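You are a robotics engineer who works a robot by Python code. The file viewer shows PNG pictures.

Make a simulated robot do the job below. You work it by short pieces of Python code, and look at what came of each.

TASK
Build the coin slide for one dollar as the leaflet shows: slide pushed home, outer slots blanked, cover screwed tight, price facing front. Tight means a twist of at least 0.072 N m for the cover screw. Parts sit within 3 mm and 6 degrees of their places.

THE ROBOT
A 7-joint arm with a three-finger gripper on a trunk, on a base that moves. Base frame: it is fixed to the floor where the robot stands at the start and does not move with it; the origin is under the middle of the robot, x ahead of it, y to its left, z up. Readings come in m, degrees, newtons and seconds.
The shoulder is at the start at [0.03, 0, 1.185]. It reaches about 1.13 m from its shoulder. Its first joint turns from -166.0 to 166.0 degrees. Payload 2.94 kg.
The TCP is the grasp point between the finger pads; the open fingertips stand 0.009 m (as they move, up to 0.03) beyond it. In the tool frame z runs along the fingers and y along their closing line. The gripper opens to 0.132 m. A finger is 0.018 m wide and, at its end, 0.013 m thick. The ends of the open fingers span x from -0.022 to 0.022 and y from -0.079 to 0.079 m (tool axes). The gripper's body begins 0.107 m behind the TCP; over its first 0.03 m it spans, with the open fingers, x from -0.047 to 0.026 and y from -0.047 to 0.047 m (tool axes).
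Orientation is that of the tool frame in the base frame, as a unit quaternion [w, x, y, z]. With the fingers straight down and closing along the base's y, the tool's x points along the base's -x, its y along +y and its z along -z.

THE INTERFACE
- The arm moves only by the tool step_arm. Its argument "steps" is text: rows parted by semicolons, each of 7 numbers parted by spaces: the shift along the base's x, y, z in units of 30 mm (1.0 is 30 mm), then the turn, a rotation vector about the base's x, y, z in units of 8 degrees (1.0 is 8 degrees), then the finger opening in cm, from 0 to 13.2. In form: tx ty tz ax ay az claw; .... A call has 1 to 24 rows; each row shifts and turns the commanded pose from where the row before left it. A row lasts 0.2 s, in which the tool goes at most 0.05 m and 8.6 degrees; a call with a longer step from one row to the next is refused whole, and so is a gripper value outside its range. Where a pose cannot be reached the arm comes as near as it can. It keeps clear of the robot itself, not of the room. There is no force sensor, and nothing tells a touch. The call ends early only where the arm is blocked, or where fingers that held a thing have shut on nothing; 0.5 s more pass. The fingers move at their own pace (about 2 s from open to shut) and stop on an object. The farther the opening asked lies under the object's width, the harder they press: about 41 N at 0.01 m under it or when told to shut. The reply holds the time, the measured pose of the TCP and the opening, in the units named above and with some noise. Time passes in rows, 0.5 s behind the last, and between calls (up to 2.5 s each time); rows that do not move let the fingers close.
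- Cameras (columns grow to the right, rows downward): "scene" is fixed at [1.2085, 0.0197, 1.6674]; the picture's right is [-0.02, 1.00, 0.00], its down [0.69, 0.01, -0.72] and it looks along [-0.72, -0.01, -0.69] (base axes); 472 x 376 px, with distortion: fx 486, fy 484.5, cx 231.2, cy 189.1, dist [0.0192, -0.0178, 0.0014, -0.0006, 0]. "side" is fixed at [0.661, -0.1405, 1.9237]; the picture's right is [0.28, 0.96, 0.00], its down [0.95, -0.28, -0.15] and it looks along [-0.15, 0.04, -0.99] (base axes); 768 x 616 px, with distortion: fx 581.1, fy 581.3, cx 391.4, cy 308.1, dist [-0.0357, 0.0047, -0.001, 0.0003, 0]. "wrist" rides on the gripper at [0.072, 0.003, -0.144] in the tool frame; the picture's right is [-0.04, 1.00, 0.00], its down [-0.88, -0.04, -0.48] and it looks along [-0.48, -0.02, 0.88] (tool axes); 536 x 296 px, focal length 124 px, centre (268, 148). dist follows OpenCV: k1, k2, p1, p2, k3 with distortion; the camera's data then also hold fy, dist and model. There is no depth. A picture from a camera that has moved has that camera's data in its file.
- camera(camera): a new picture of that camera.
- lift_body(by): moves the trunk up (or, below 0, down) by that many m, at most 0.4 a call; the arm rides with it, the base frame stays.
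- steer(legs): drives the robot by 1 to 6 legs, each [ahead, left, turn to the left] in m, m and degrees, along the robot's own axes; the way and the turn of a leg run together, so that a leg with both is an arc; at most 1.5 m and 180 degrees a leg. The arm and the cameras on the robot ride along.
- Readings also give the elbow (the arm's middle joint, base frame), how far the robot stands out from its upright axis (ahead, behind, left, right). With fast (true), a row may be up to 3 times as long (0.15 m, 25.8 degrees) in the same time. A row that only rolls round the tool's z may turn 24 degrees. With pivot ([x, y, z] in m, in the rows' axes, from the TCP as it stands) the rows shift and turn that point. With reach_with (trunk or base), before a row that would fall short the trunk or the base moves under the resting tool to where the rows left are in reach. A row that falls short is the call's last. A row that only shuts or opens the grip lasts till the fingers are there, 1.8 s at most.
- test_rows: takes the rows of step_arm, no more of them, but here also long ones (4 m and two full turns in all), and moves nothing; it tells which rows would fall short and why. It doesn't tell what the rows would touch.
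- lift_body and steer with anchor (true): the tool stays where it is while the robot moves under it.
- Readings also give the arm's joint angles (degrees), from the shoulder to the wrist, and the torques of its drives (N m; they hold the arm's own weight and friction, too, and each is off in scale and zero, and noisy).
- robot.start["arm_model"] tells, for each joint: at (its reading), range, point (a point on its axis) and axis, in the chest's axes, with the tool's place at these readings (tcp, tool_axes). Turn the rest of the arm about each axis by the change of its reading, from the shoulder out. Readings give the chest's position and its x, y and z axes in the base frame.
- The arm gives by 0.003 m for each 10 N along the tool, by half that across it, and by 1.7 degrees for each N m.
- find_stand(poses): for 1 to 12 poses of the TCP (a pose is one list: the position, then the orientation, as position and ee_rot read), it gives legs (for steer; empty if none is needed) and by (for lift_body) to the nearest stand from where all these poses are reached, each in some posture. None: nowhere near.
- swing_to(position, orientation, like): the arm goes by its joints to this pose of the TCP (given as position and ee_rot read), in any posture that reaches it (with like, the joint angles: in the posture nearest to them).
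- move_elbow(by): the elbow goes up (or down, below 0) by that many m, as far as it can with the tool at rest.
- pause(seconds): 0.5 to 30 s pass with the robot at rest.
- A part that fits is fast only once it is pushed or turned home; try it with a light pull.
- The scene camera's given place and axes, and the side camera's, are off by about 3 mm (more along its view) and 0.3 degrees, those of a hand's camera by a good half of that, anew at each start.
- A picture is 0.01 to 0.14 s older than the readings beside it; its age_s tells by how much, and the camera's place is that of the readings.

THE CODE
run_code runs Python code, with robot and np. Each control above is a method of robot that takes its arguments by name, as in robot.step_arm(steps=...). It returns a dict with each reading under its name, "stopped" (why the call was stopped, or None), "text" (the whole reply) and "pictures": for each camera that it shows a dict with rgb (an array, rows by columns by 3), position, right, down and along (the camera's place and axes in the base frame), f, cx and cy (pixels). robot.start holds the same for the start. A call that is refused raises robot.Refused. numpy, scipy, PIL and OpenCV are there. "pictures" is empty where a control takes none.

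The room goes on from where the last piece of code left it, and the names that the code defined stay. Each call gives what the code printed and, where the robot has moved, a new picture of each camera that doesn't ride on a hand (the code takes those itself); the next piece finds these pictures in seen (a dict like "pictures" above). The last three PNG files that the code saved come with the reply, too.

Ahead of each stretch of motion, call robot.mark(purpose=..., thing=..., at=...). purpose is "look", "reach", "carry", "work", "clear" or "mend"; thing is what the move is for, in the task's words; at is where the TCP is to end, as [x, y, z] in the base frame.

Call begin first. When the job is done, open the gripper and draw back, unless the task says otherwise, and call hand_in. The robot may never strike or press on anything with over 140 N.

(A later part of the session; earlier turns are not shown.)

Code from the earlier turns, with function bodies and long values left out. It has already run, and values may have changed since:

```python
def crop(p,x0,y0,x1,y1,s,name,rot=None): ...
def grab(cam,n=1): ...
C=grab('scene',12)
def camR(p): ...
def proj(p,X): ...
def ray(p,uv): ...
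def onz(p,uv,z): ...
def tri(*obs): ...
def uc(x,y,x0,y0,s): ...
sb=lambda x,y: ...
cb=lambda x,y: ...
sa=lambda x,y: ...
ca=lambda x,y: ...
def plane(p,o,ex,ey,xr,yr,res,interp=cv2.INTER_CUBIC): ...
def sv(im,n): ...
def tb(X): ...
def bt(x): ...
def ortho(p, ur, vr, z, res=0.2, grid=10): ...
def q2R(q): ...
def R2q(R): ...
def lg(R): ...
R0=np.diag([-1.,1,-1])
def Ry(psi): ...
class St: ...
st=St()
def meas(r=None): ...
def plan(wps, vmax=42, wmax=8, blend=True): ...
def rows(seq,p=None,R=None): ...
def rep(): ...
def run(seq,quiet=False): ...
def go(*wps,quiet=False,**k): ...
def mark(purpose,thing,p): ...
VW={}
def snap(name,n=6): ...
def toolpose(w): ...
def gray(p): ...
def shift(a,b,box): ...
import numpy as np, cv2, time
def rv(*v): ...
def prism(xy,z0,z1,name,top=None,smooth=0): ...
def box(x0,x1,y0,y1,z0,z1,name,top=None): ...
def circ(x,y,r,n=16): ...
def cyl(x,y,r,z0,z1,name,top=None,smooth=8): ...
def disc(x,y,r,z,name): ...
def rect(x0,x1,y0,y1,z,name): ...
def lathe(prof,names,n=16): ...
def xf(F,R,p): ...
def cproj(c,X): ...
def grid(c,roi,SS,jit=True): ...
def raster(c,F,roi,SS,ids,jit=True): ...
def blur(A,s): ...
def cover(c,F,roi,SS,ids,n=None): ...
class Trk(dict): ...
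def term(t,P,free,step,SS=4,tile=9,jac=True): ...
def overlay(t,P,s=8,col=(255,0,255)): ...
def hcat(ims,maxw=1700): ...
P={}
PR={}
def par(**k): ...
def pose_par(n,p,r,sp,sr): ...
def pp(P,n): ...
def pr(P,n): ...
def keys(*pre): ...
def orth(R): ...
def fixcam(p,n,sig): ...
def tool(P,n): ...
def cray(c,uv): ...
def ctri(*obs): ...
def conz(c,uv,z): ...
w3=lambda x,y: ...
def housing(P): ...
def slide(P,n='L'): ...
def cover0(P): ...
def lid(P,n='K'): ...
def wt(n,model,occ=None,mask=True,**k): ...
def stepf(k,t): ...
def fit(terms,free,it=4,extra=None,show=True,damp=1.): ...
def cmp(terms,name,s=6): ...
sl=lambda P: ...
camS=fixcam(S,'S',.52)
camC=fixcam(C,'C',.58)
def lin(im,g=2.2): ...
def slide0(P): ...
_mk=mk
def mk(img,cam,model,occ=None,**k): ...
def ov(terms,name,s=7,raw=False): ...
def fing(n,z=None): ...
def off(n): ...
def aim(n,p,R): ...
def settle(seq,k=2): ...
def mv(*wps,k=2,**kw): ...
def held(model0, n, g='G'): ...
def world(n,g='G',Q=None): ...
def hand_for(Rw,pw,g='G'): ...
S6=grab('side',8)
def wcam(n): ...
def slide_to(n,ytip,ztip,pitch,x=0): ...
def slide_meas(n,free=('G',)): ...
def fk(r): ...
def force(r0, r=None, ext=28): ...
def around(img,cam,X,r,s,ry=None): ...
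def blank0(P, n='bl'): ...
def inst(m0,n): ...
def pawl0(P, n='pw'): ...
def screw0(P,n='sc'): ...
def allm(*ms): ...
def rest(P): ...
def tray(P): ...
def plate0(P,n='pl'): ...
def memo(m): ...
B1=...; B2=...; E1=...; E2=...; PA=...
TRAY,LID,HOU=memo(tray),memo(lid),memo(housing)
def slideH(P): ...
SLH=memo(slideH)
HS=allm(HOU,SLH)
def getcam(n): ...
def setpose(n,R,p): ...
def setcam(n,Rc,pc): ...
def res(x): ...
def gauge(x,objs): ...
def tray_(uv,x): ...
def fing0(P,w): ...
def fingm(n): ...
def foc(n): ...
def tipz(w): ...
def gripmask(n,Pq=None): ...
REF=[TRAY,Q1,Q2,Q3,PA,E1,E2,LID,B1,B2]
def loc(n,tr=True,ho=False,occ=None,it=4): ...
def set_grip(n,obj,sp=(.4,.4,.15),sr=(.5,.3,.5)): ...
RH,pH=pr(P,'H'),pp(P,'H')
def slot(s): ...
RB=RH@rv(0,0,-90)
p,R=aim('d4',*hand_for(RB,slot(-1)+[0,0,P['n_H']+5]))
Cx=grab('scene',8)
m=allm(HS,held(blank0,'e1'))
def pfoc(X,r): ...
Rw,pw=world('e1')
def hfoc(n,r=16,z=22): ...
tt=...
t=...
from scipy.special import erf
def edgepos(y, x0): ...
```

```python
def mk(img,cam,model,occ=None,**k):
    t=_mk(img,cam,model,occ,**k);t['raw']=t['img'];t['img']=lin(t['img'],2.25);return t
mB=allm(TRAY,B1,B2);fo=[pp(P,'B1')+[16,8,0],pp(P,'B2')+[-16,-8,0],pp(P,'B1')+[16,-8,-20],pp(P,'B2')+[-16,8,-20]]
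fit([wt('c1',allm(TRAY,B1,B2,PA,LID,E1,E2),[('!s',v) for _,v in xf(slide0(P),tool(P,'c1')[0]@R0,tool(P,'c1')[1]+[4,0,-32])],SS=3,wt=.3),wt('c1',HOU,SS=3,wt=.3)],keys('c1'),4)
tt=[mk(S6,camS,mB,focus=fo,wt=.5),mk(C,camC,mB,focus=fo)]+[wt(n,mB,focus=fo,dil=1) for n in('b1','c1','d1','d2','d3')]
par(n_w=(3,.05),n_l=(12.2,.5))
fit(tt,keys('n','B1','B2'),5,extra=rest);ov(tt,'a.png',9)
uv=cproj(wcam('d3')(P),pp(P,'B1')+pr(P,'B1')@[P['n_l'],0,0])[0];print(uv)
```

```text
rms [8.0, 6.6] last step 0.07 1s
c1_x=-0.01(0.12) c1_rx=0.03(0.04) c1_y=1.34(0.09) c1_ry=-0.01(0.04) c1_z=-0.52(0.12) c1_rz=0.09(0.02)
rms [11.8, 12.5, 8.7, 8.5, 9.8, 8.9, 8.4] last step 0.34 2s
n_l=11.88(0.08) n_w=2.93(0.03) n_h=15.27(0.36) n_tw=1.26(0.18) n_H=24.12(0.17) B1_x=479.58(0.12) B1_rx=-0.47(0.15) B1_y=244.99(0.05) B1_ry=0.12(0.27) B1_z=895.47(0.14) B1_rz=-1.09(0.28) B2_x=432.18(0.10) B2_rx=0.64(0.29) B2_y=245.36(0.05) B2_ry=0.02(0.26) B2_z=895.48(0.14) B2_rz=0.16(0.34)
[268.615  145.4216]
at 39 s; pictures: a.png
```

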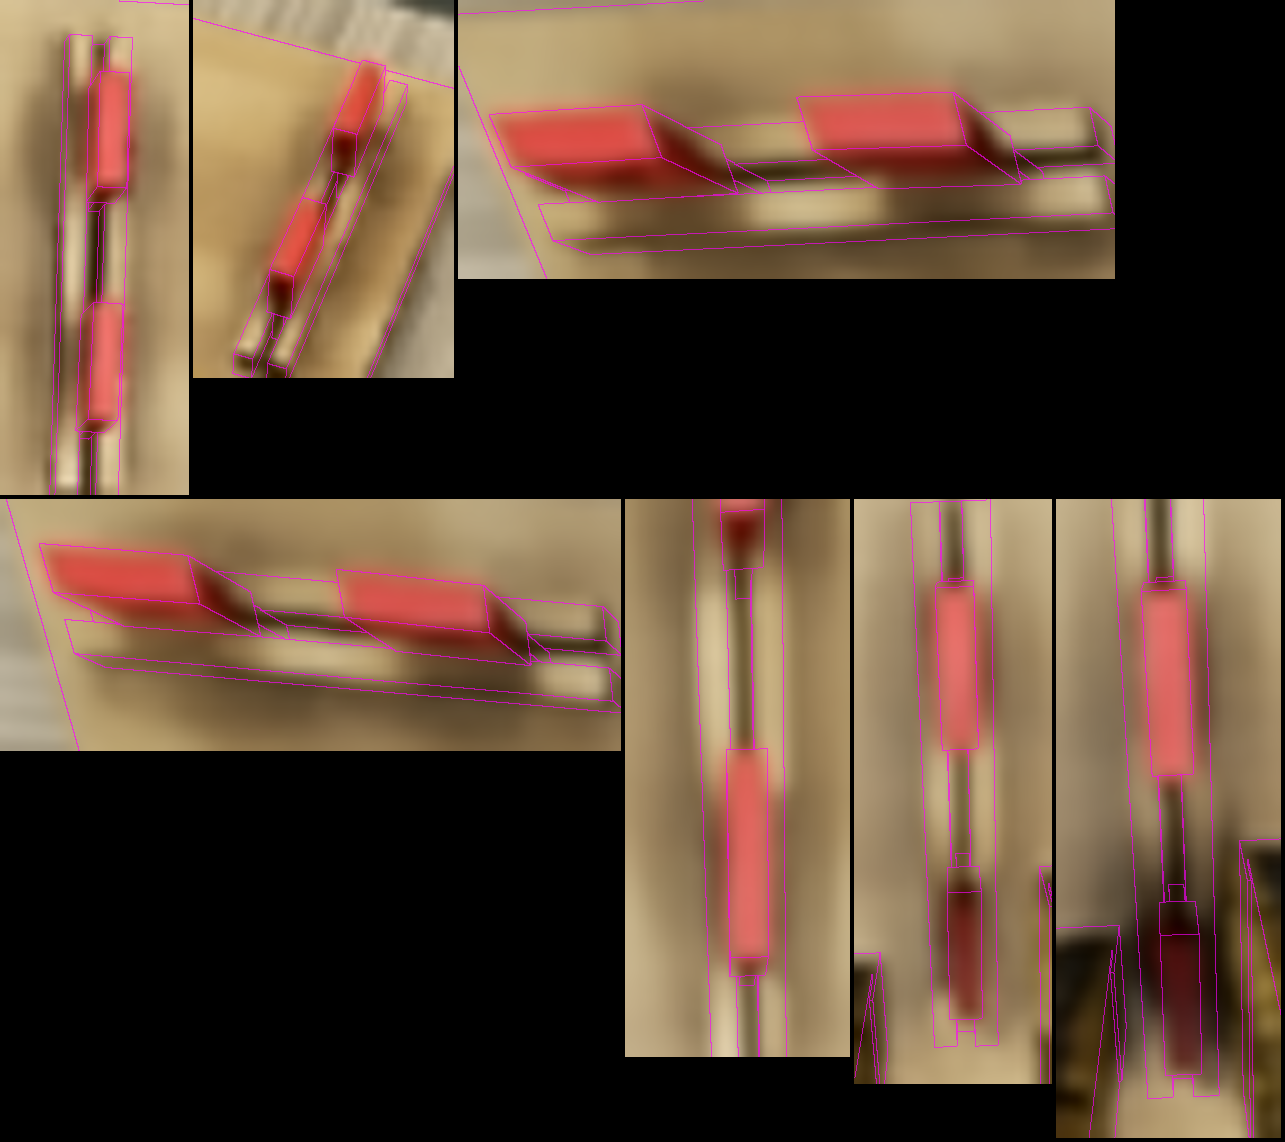

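```python
set_grip('d4','B1');par(G_x=(P['G_x']+.4,.3),G_y=(0,.4),G_rx=(0,.5),G_rz=(0,.5))
def redcol(n):
    im=lin(VW[n]['rgb'],2.2)[136:144,262:277];s=np.clip(im[...,0]-1.9*im[...,1],0,None).mean(0);c=(s*np.arange(262,277)).sum()/s.sum()
    Rw,pw=world(n);uv=cproj(wcam(n)(P),pw+Rw@[4,0,0])[0];return c,uv
print(redcol('e1'))
def locH(n,m0=None,it=3,extra=None,ref=True):
    snap(n,8);occ=[('!h',v) for _,v in (wcam(n) and held(m0,n)(P))] if m0 else []
    t=[wt(n,HS,occ,wt=.3,dil=3)]+([wt(n,allm(*REF),occ,SS=3,wt=.1)] if ref else [])
    fit(t,keys(n),it,show=False);return t
def berr(n,s):
    Rw,pw=world(n);e=RH.T@(pw+Rw@[0,0,-P['n_H']]-slot(s));print('tongue',e.round(2),lg(Rw@RB.T).round(2),'off',off(n)[0].round(2));return e
berr('e1',-1)
p,R=aim('e1',*hand_for(RB,slot(-1)+[0,0,P['n_H']+1.8]))
mv((p,R,0,2.5),k=2);locH('e2',blank0);berr('e2',-1)
```

```text
grip [  0.3099   0.0789 -14.1535] [-0.7981  0.0516 -0.7678]
(np.float64(268.20607950368867), array([268.6774, 140.7787]))
tongue [ 2.02 -0.23  5.82] [-0.19  0.26 -0.12] off [-0.01  1.57  1.95]
t 39.9 cmd [682.25 179.35 947.23] meas-cmd [ 0.53 -0.24  2.37] rot [-0.36  0.27  0.09] w 6.0 stop None tq [-0.26, -30.14, -23.77, -11.3, -0.16, -0.48, -0.46]
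rms [13.2, 10.2] last step 0.10 1s
tongue [-0.23 -0.82  2.14] [-0.18  0.23 -0.07] off [-0.12  0.88  2.29]
at 40 s; pictures: scene, side
```

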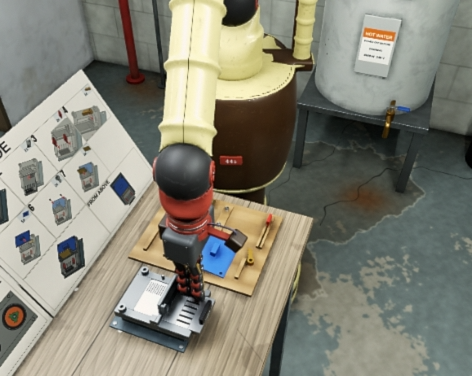

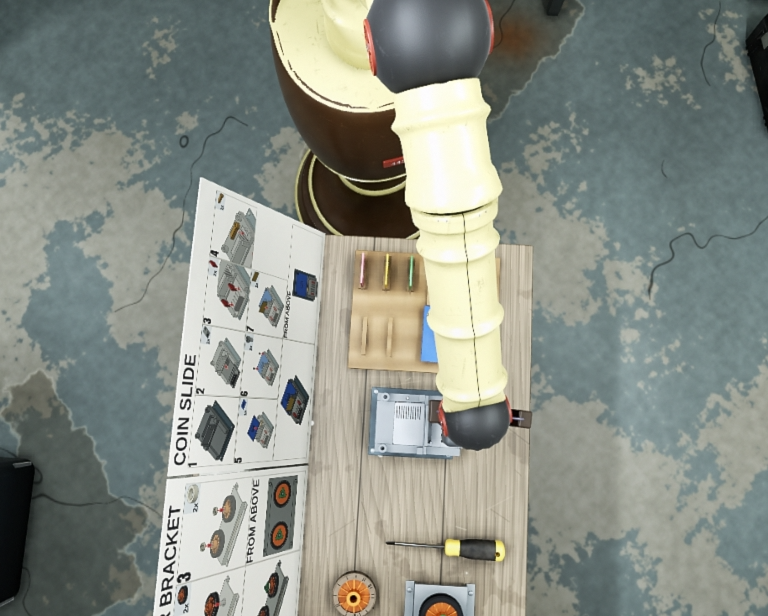

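```python
for n in('e1','e2'):
    im=lin(VW[n]['rgb'],2.25)
    for r0,r1 in((126,129),(132,136),(141,145)):
        print(n,r0,np.arange(263,275));print(im[r0:r1,263:275].mean(0).T.round(1))
Rw,pw=world('e2');c=wcam('e2')(P)
print(cproj(c,np.array([pw+Rw@x for x in([8,-3,0],[8,3,0],[-5,-3,0],[-5,3,0],[-12,0,-15])]))[0])
```

```text
e1 126 [263 264 265 266 267 268 269 270 271 272 273 274]
[[142.4 126.  102.3  64.7  39.8  33.8  45.1  61.6  69.4  65.2  48.1  26.2]
 [153.7 134.6 103.3  54.2  22.4  13.7  20.5  34.5  43.5  42.7  32.4  18.6]
 [164.  144.3 111.5  59.3  24.2  12.   11.6  12.4  11.    9.6   7.9   5.8]]
e1 132 [263 264 265 266 267 268 269 270 271 272 273 274]
[[ 13.4  34.5  55.2  48.5  41.5  43.1  40.8  49.8  74.1  92.5 102.3  94.9]
 [ 10.9  24.2  32.5  19.1   9.3   8.    9.2  19.7  43.1  61.5  71.2  67.5]
 [  5.1   9.1  11.5   6.6   4.4   5.3   4.4   5.8  10.3  12.9  15.   16. ]]
e1 141 [263 264 265 266 267 268 269 270 271 272 273 274]
[[ 85.6  81.3  54.4  44.   51.2  60.4  56.9  43.7  43.5  61.9  88.7 102.1]
 [ 57.1  52.   29.   17.1  15.2  16.3  15.3  13.1  18.9  36.6  59.   68.9]
 [ 12.3  10.    5.    5.1   9.4  13.9  12.2   6.2   4.4   6.9  11.1  11.7]]
e2 126 [263 264 265 266 267 268 269 270 271 272 273 274]
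[[ 92.3  94.5  69.9  47.9  35.6  28.5  32.8  52.3  68.7  67.4  50.2  27. ]
 [103.  102.1  68.5  35.1  15.2   6.9   9.4  24.9  41.1  43.7  33.7  19.1]
 [112.8 111.7  75.4  38.2  14.9   3.9   2.    4.6   8.2   9.3   8.4   6. ]]
e2 132 [263 264 265 266 267 268 269 270 271 272 273 274]
[[ 13.9  35.5  56.4  48.6  39.1  39.8  38.5  49.3  75.9  95.4 104.8  97.5]
 [ 11.3  25.   33.5  19.4   8.7   7.2   8.5  19.4  44.   63.2  72.7  69.5]
 [  5.3   9.2  11.4   6.3   3.8   4.5   3.9   5.5  10.4  13.   14.9  16.4]]
e2 141 [263 264 265 266 267 268 269 270 271 272 273 274]
[[ 88.   84.8  56.1  44.2  52.1  62.9  59.   46.5  47.9  67.3  92.5 103.6]
 [ 58.9  54.1  29.7  16.8  15.1  16.5  15.4  13.9  21.   40.   61.4  69.4]
 [ 12.8  10.5   5.3   5.    9.4  14.3  12.3   6.5   4.9   7.7  11.5  11.6]]
[[266.6903 143.3888]
 [270.88   143.2204]
 [266.2579 134.98  ]
 [270.5989 134.7999]
 [268.1316 126.4612]]
at 40 s; pictures: none, as the robot has not moved
```

```python
par(G_y=(-.35,.3))
def btarget(n,s,z): return aim(n,*hand_for(RB,slot(s)+[0,0,P['n_H']+z]))
p,R=btarget('e2',-1,1.2)
mv((p,R,0,2),k=1);locH('e3',blank0);e=berr('e3',-1)
if abs(e[0])<.35 and abs(e[1])<.5:
    p,R=btarget('e3',-1,-3.5);mv((p,R,0,1.6),k=1);print(force(VW['e3']['r']));locH('e4',blank0);e=berr('e4',-1)
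```

```text
t 40.8 cmd [682.71 180.04 946.3 ] meas-cmd [0.26 1.88 2.8 ] rot [-0.55  0.09 -0.08] w 6.0 stop None tq [-0.49, -29.46, -23.55, -11.21, -0.17, -0.45, -0.32]
rms [12.9, 10.6] last step 0.18 1s
tongue [-0.32  0.48  0.86] [ 0.   -0.08 -0.05] off [-0.51  1.36  1.95]
t 41.9 cmd [683.1  179.56 941.94] meas-cmd [-2.27  1.19  2.16] rot [-0.39  0.04 -0.13] w 6.0 stop None tq [0.24, -29.17, -23.65, -10.68, -0.83, -0.44, -0.42]
[-0.6  2.5  0.4]
rms [10.6, 10.7] last step 0.13 1s
tongue [-0.24  0.08 -3.25] [ 0.15 -0.07 -0.12] off [-0.82  1.34  2.2 ]
at 42 s; pictures: scene, side
```

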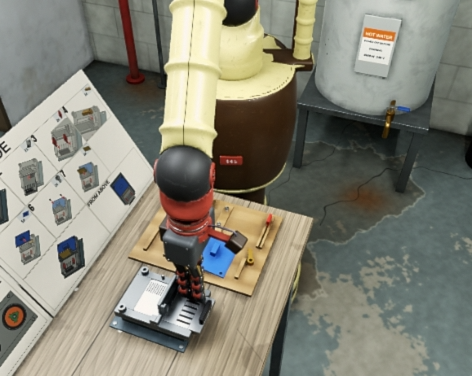

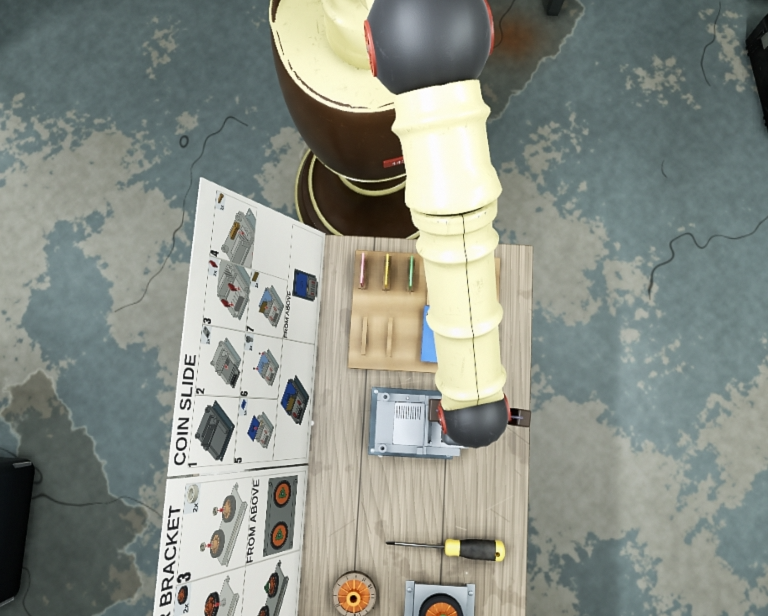

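```python
mark('work','blank',st.p+[0,0,-7])
mv((st.p+[0,.7,-6],None,0,2),k=1);print(force(VW['e3']['r']));locH('e5',blank0);e=berr('e5',-1)
mv((st.p+[0,0,-3.5],None,0,1.8),k=1);print(force(VW['e3']['r']));locH('e6',blank0);e=berr('e6',-1)
for n in('e3','e5','e6'):print(np.round(edgepos(lin(VW[n]['rgb'][141:152,268:271],2.4).mean(1),141),2))
```

```text
t 43.1 cmd [683.1  180.26 935.94] meas-cmd [-1.32  0.19  2.36] rot [-0.48  0.1  -0.12] w 6.0 stop None tq [0.32, -29.3, -23.69, -11.2, -0.65, -0.56, -0.38]
[-0.9  1.8  0.3]
rms [11.8, 11.1] last step 0.02 1s
tongue [ 0.04  0.02 -9.16] [ 0.09 -0.17 -0.11] off [-0.6   0.62  2.29]
t 43.7 cmd [683.1  180.26 932.44] meas-cmd [-1.13 -0.06  2.96] rot [-0.    0.18 -0.03] w 6.0 stop None tq [-0.05, -28.42, -22.81, -10.72, -0.51, -0.51, -0.27]
[-0.5  1.3  1.6]
rms [11.5, 11.0] last step 0.24 1s
tongue [ -0.31   0.26 -11.9 ] [ 0.63 -0.01 -0.02] off [-0.84  0.5   3.05]
[147.38  10.38]
[144.92 297.79]
[145.24 246.13]
at 44 s; pictures: scene, side
```

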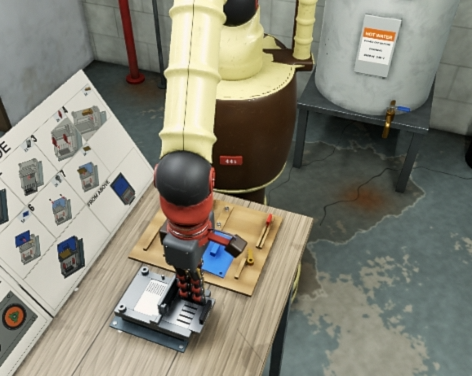

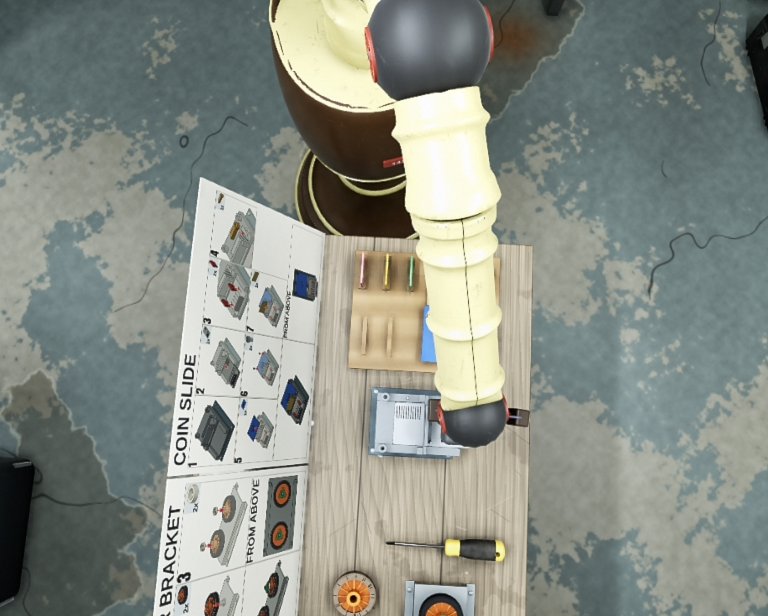

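```python
mv((st.p+[0,0,-4],None,0,2),k=1);print(force(VW['e3']['r']));locH('e7',blank0);e=berr('e7',-1)
tt=[wt(n,held(blank0,n),mask=False,focus=hfoc(n,10)) for n in('e3','e5','e6','e7')]
ov(tt,'a.png',14,raw=True)
```

```text
t 44.4 cmd [683.1  180.26 928.44] meas-cmd [-1.16  0.04  6.86] rot [-0.07  0.09 -0.03] w 6.0 stop None tq [0.0, -25.47, -20.28, -9.27, -0.66, -0.65, -0.27]
[-1.2  1.7  6.5]
rms [11.2, 9.9] last step 0.13 1s
tongue [ -0.09   0.1  -12.22] [ 0.52 -0.08 -0.12] off [-0.66  0.41  6.73]
at 44 s; pictures: scene, side, a.png
```

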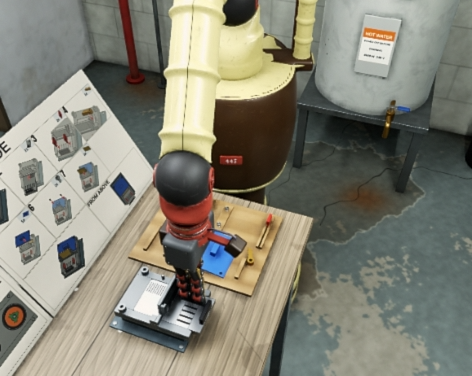

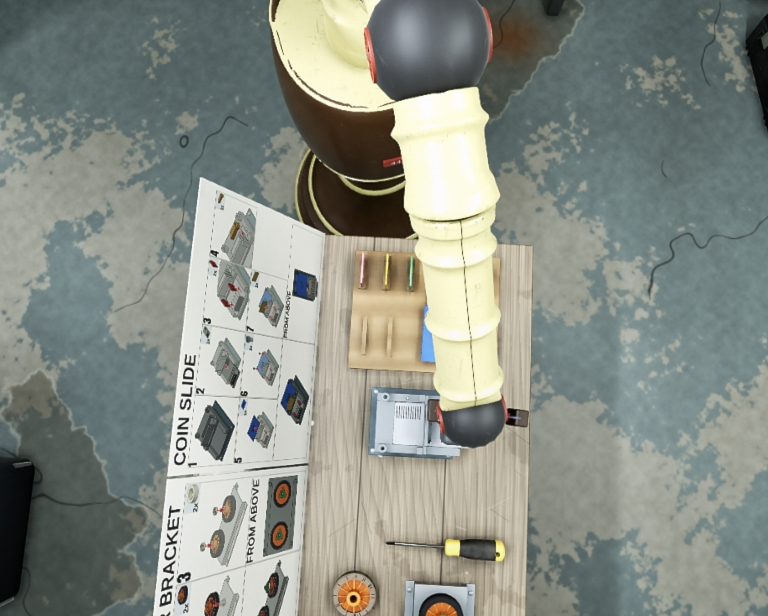

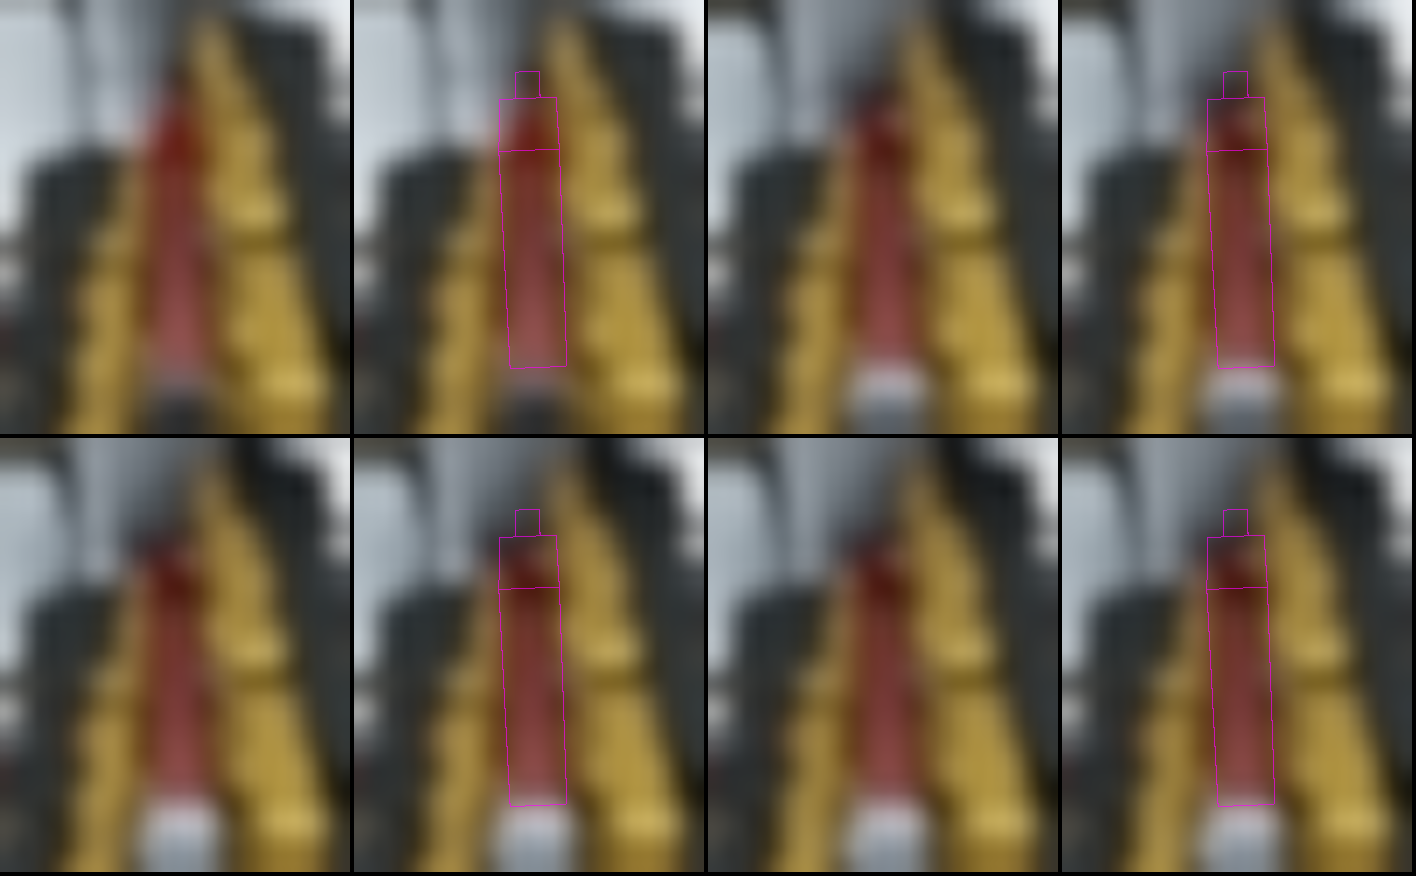

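```python
zs=933.2
mv((st.p+[0,0,-7],None,0,3.5),k=0);print(force(VW['e3']['r']));locH('e8',blank0);e=berr('e8',-1)
mv((np.r_[st.p[:2],zs+3.0],None,0,5),k=1);print(force(VW['e3']['r']));locH('e9',blank0);e=berr('e9',-1)
```

```text
t 45.1 cmd [683.1  180.26 921.44] meas-cmd [-0.78  0.17 13.66] rot [-0.39  0.04 -0.19] w 6.0 stop None tq [-1.48, -17.91, -13.17, -6.17, -0.14, -1.99, -0.27]
[-5.  -1.7 21.8]
rms [11.6, 10.2] last step 0.08 1s
tongue [  0.19   0.27 -12.34] [ 0.34 -0.14 -0.09] off [-0.42  0.7  13.62]
t 46.4 cmd [683.1  180.26 936.2 ] meas-cmd [-0.83  1.21  1.1 ] rot [-0.07  0.09  0.04] w 6.0 stop None tq [-1.5, -29.74, -23.48, -10.62, -0.31, -0.21, -0.32]
[ 0.8  0.4 -0.4]
rms [11.2, 10.7] last step 0.07 1s
tongue [-0.11  0.8  -9.47] [ 0.53 -0.09 -0.1 ] off [-0.68  1.11  1.72]
at 46 s; pictures: scene, side
```

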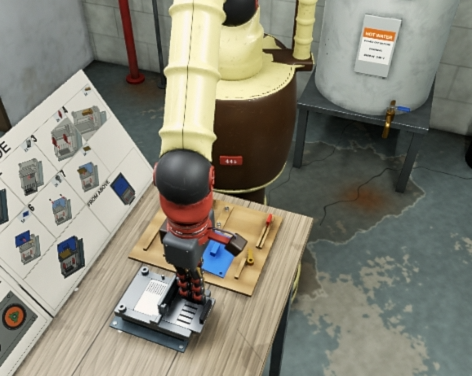

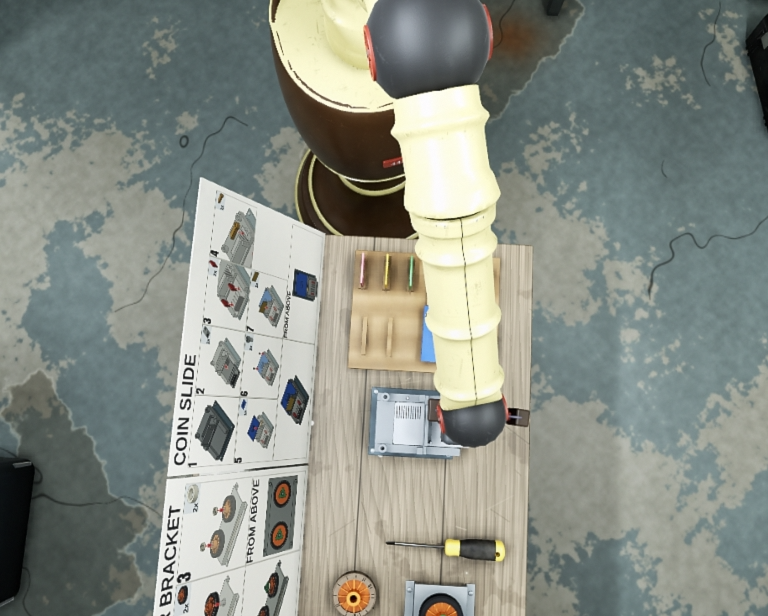

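```python
p0=np.r_[st.p[0],st.p[1]-.4,932.0]
run(settle(plan([(p0,None,0,2.2)]),1)+[(p0,st.R,18)])
mark('clear','blank',p0+[0,0,40])
g=pp(P,'B2')+[.6,.3,14.5]
go((p0+[0,0,22],None,18,11),(p0+[-8,3,45],Ry(-86),18,24),quiet=True)
mark('reach','blank',g)
p,R=aim('d3',g,Ry(P['Y_rz']))
mv((p+[30,-6,55],Ry(-8),18),(p+[0,0,18],R,18,20),k=3);loc('f1')
Cx=grab('scene',8);Sx=grab('side',8)
setpose('B1',RB,slot(-1)+[0,0,12]);par(n_h=(12,.05),n_H=(24.1,.05))
for a in('x','y','z','rz'):PR['B1_'+a]=(P['B1_'+a],1)
PR['B1_rx']=(0,.3);PR['B1_ry']=(0,2)
HS=allm(HOU,SLH,B1);tt=[mk(Sx,camS,HS,wt=.5),mk(Cx,camC,HS)];fit(tt,keys('B1','D'),3);ov(tt,'a.png',7);print(RH.T@(pp(P,'B1')-slot(-1)),g)
```

```text
t 47.7 cmd [683.1  179.86 932.  ] meas-cmd [-2.62  1.3   2.6 ] rot [-0.23  0.06 -0.19] w 17.3 stop None tq [-0.64, -27.84, -21.84, -10.09, -0.29, -0.58, -0.31]
t 52.2 cmd [434.91 244.1  926.78] meas-cmd [-2.11 -0.3   3.22] rot [-0.19 -0.23  0.26] w 17.9 stop None tq [-0.96, -18.94, -19.27, -8.68, -0.07, -0.51, -0.43]
rms [8.9] last step 0.05 1s
f1 tcp [434.03 244.67 929.47] off [-0.88  0.58  2.69] [-0.26 -0.16  0.29] vs reading [ 0.58 -0.26 -0.35]
rms [17.7, 15.4] last step 0.27 2s
B1_x=681.85(0.18) B1_rx=0.04(0.29) B1_y=180.19(0.22) B1_ry=0.30(0.61) B1_z=921.77(0.39) B1_rz=-90.10(0.60) D_x=-0.23(0.05) D_rx=0.01(0.02) D_y=146.89(0.05) D_ry=0.00(0.02) D_z=0.52(0.07) D_rz=0.22(0.06)
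[ 0.2927 -0.2848 12.1939] [432.7834 245.6616 909.9835]
at 52 s; pictures: scene, side, a.png
```

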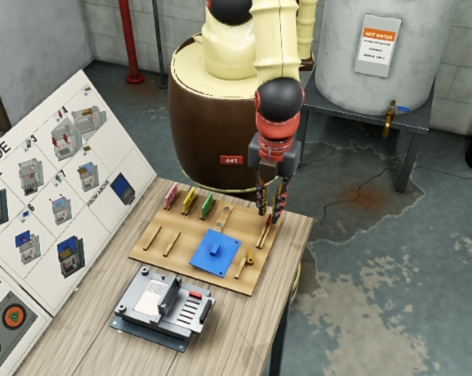

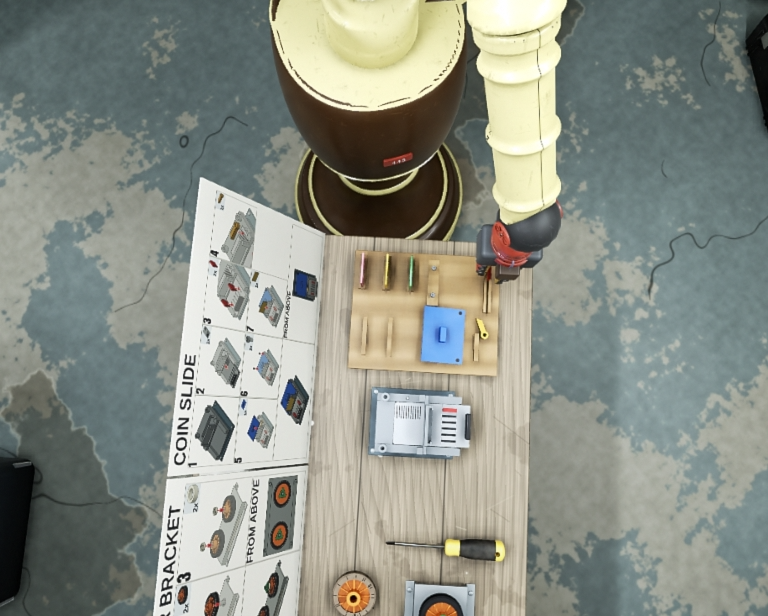

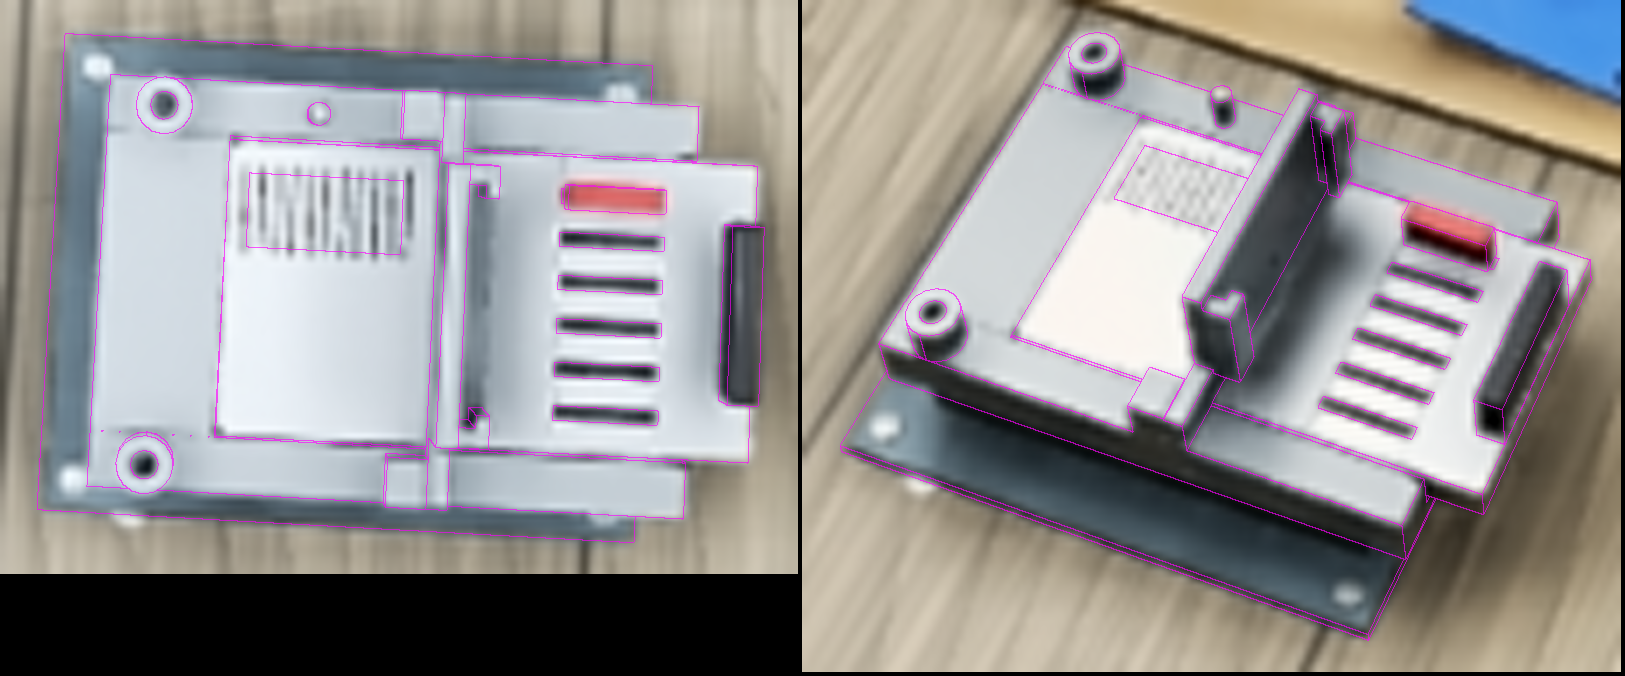

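```python
g=pp(P,'B2')+[.6,.2,14.5]
p,R=aim('f1',g+[0,0,.5],Ry(P['Y_rz']))
s=settle(plan([(p,R,18,8)]),1);run(s+[(p,R,0)]*2);loc('f2');set_grip('f2','B2');par(G_x=(P['G_x']+.5,.3),G_y=(-.5,.4),G_rx=(0,.5),G_rz=(0,.5))
print(np.round(edgepos(lin(VW['f2']['rgb'][141:152,268:271],2.4).mean(1),141),2),cproj(wcam('f2')(P),world('f2')[1]+world('f2')[0]@[P['n_l'],0,0])[0])
REF.remove(B2)
assert 5<VW['f2']['w']<7
p,R=btarget('e1',1,3.5);print(p)
mark('carry','blank',p-[0,0,15])
mv((st.p+[0,0,16],None,0,8),(st.p+[25,-5,62],Ry(-10),0),(p+[-25,4,36],Ry(-84),0),(p+[0,0,14],R,0,20),(p,R,0,8),k=3)
t=locH('f3',blank0);fit(t,keys('f3')+['D_x','D_y','D_rz'],2);berr('f3',1);print(redcol('f3'))
ov([wt('f3',allm(HS,held(blank0,'f3')),focus=pfoc(slot(1),25))],'a.png',14,raw=True)
```

```text
t 54.5 cmd [433.66 244.99 907.79] meas-cmd [-1.35 -0.09  2.61] rot [-0.19  0.08  0.26] w 6.1 stop None tq [-0.5, -19.3, -18.83, -8.11, -0.27, -0.48, -0.35]
rms [9.2] last step 0.11 1s
f2 tcp [434.14 245.35 910.25] off [0.48 0.36 2.46] [-0.07  0.19  0.23] vs reading [ 1.27  0.62 -0.44]
grip [ -1.8635  -0.0499 -14.7766] [ 0.4488 -0.342   0.5735]
[144.42   1.1 ] [268.4805 144.2691]
[734.5428 177.2263 950.0415]
t 58.5 cmd [734.54 177.23 950.04] meas-cmd [-3.04 -0.    2.46] rot [-0.28  0.35  0.15] w 6.1 stop None tq [-0.9, -31.55, -24.2, -11.65, -0.41, -0.49, -0.29]
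rms [14.8, 10.8] last step 0.14 1s
rms [14.2, 10.8] last step 0.08 1s
f3_x=0.63(0.12) f3_rx=0.03(0.05) f3_y=0.02(0.14) f3_ry=-0.06(0.04) f3_z=-0.68(0.22) f3_rz=0.05(0.03) D_x=-0.08(0.14) D_y=146.83(0.15) D_rz=-0.04(0.16)
tongue [-1.7  -1.77  3.81] [0.14 0.15 0.02] off [-1.5  -0.34  2.26]
(np.float64(268.19432888001535), array([268.2621, 139.2846]))
at 59 s; pictures: scene, side, a.png
```

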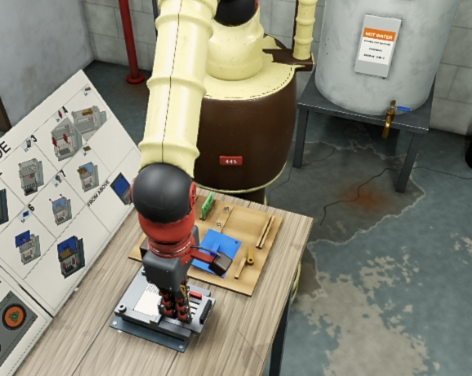

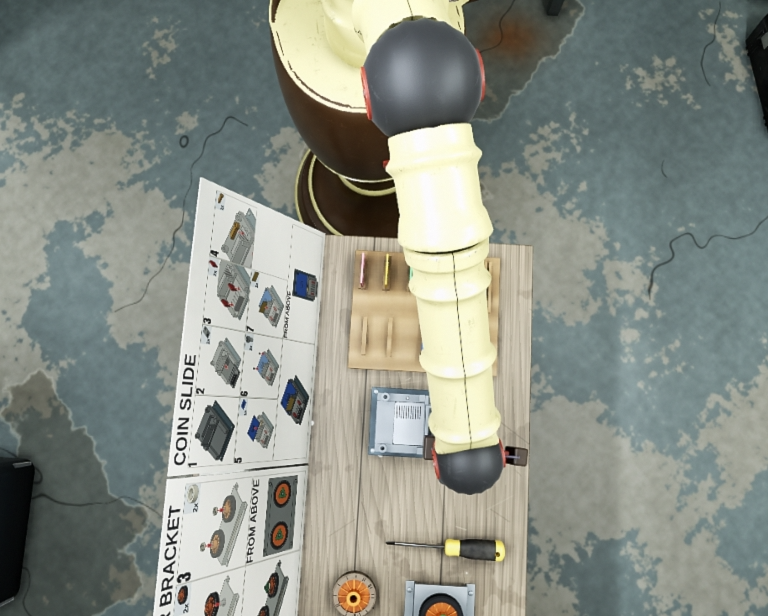

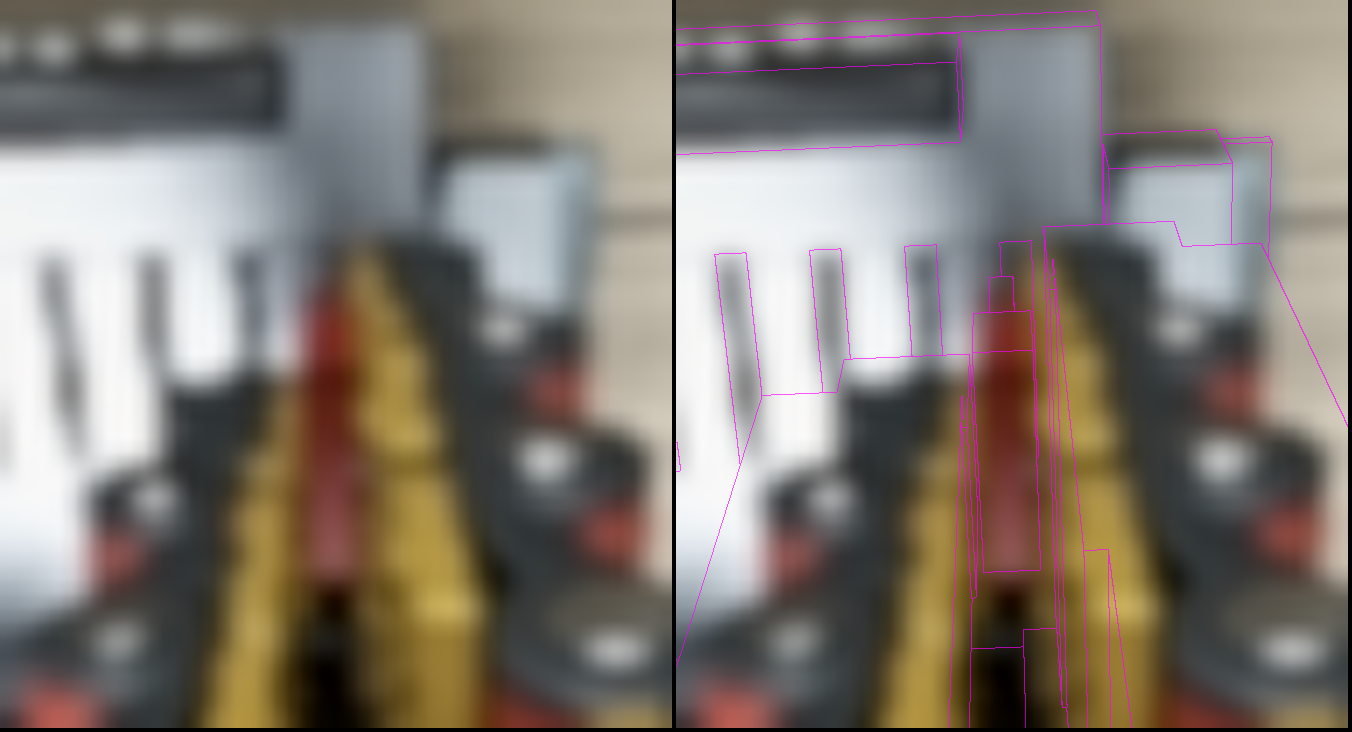

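```python
p,R=btarget('f3',1,1.4)
mv((p,R,0,2),k=2);locH('f4',blank0);e=berr('f4',1);n='f4'
if abs(e[0])>.45 or abs(e[1])>.6:
    p,R=btarget(n,1,1.0);mv((p,R,0,2),k=2);n='f5';locH(n,blank0);e=berr(n,1)
if abs(e[0])<.45 and abs(e[1])<.6:
    r0=VW[n]['r'];p,R=btarget(n,1,-3.5);mark('work','blank',p-[0,0,9]);mv((p,R,0,1.6),k=1);F=force(r0);print(F);locH('f6',blank0);e=berr('f6',1)
    if e[2]<-2.3:
        p,R=btarget('f6',1,-15);mv((p,R,0,2.5),k=1);print(force(r0));locH('f7',blank0);e=berr('f7',1)
```

```text
t 59.4 cmd [736.18 179.07 947.63] meas-cmd [-2.1  -0.11  0.57] rot [-0.14  0.5   0.17] w 6.1 stop None tq [-0.3, -32.84, -24.24, -11.43, -0.29, -0.71, -0.3]
rms [13.1, 10.6] last step 0.03 1s
tongue [0.49 0.12 0.44] [ 0.15  0.29 -0.02] off [-0.84 -0.33  1.29]
t 60.1 cmd [735.52 179.06 948.2 ] meas-cmd [-1.6   0.07  0.2 ] rot [-0.16  0.35  0.09] w 6.1 stop None tq [-0.68, -31.79, -25.46, -12.71, -0.25, -0.45, -0.4]
rms [12.9, 10.2] last step 0.04 1s
tongue [0.73 0.05 1.07] [-0.27 -0.41  0.02] off [-0.41 -0.1   1.37]
at 60 s; pictures: scene, side
```

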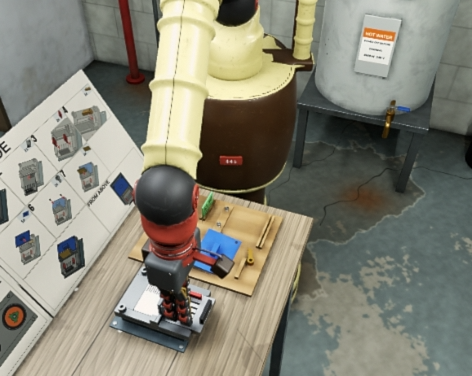

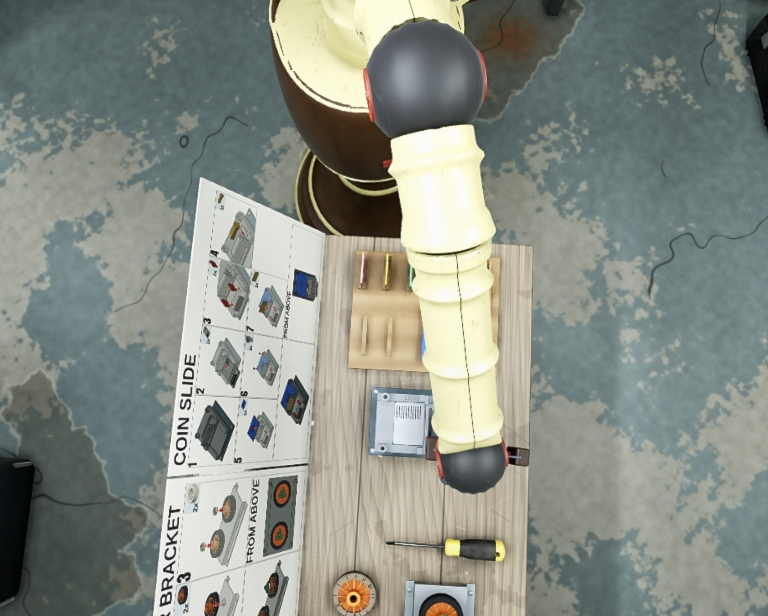

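```python
r0=VW['f3']['r'];mark('work','blank',st.p-[0,0,14])
mv((st.p+[-.3,0,-1.2],None,0,1.3),(st.p+[-.2,0,-5],None,0,1.4),k=1,blend=False);F=force(r0);print(F);locH('f6',blank0);e=berr('f6',1)
if e[2]<-2.0:
    mv((st.p+[-e[0]*.5,-e[1]*.5,-12.2-e[2]-4],None,0,2.5),k=1);print(force(r0));locH('f7',blank0);e=berr('f7',1)
```

```text
t 61.2 cmd [735.32 179.06 943.2 ] meas-cmd [-0.54 -0.59  5.8 ] rot [-0.13  0.19  0.15] w 6.1 stop None tq [-1.03, -28.85, -22.25, -11.66, -0.11, -0.98, -0.33]
[-1.5 -1.4  4.1]
rms [14.8, 11.0] last step 0.29 1s
tongue [ 0.16  0.16 -0.12] [-0.1  -0.38  0.02] off [-0.76 -0.1   5.18]
at 61 s; pictures: scene, side
```

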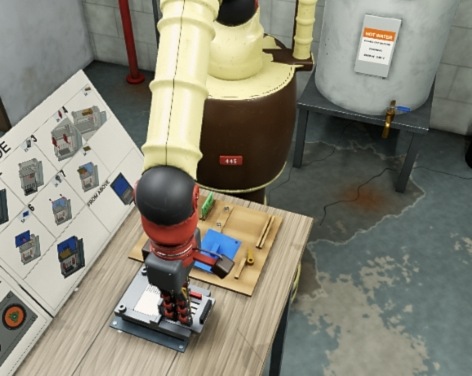

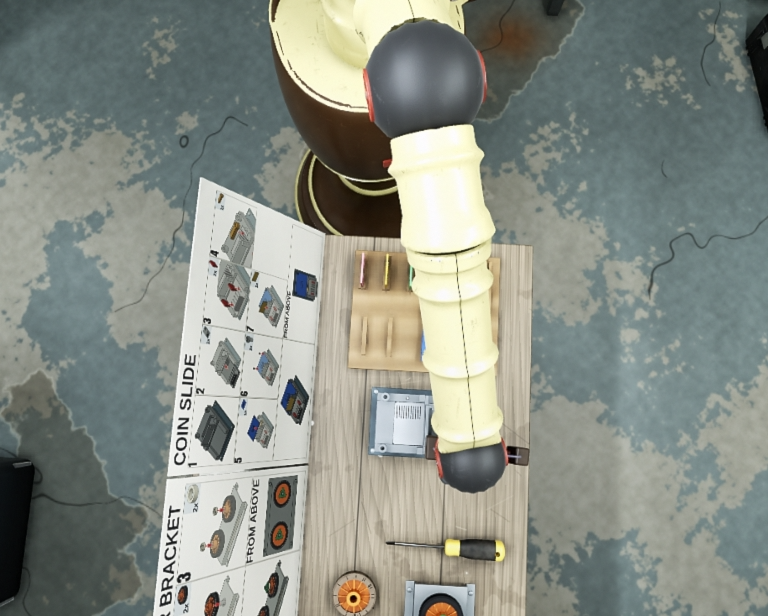

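```python
mv((st.p+[-.5,0,1.8],None,0,1.3),(st.p+[-1.5,0,1.8],None,0,.4),k=1,blend=False);F=force(r0);print(F);locH('f7',blank0);e=berr('f7',1)
if e[2]<-1.0:
    mv((st.p+[.3,-e[1]*.5,-12.2-e[2]-4],None,0,2.5),k=1);print(force(r0));locH('f8',blank0);e=berr('f8',1)
```

```text
t 62.5 cmd [733.82 179.06 945.  ] meas-cmd [ 0.92 -0.49  4.  ] rot [-0.2   0.1   0.15] w 6.1 stop None tq [-0.78, -30.27, -22.84, -10.12, -0.18, -0.49, -0.38]
[ 0.2 -0.7  2.5]
rms [13.7, 10.8] last step 0.13 1s
tongue [0.37 0.26 0.09] [-0.08 -0.53 -0.04] off [ 0.86 -0.01  3.58]
at 63 s; pictures: scene, side
```

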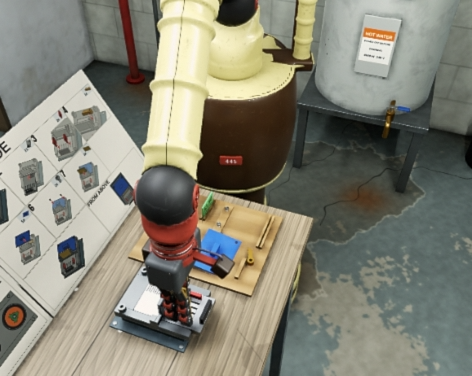

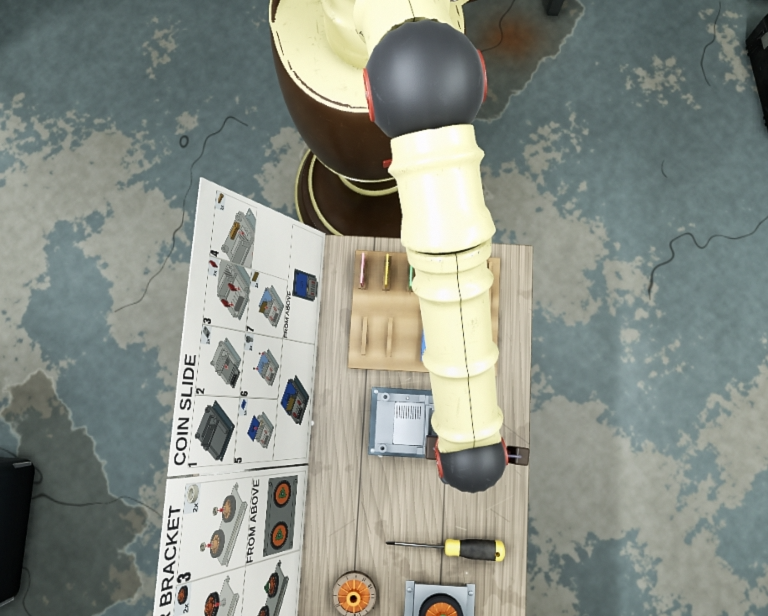

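```python
mv((st.p+[-1.2,0,.4],None,0,.4),k=1,blend=False);F=force(r0);print(F);locH('f8',blank0);e=berr('f8',1)
if e[2]<-.8:
    mv((st.p+[1.,-e[1]*.5,-12.2-e[2]-4],None,0,2.5),k=1);print(force(r0));locH('f9',blank0);e=berr('f9',1)
```

```text
t 63.6 cmd [732.62 179.06 945.4 ] meas-cmd [ 0.48 -0.32  0.4 ] rot [-0.24 -0.16  0.24] w 6.1 stop None tq [-1.56, -32.37, -22.97, -9.82, -0.23, 0.76, -0.33]
[ 4.4  0.2 -1.7]
rms [14.1, 10.5] last step 0.06 1s
tongue [-0.51 -0.08 -1.78] [ 0.   -0.73  0.06] off [ 1.04 -0.4   1.32]
t 65.1 cmd [733.62 179.1  930.98] meas-cmd [-0.18 -0.14  4.72] rot [-0.33 -0.09  0.24] w 6.1 stop None tq [-1.29, -27.21, -20.74, -8.73, -0.11, 0.04, -0.34]
[ 1.9 -0.7  5.2]
rms [12.0, 10.1] last step 0.14 1s
tongue [ -0.34  -0.09 -12.42] [-0.18 -0.64  0.03] off [ 0.28 -0.33  5.11]
at 65 s; pictures: scene, side
```

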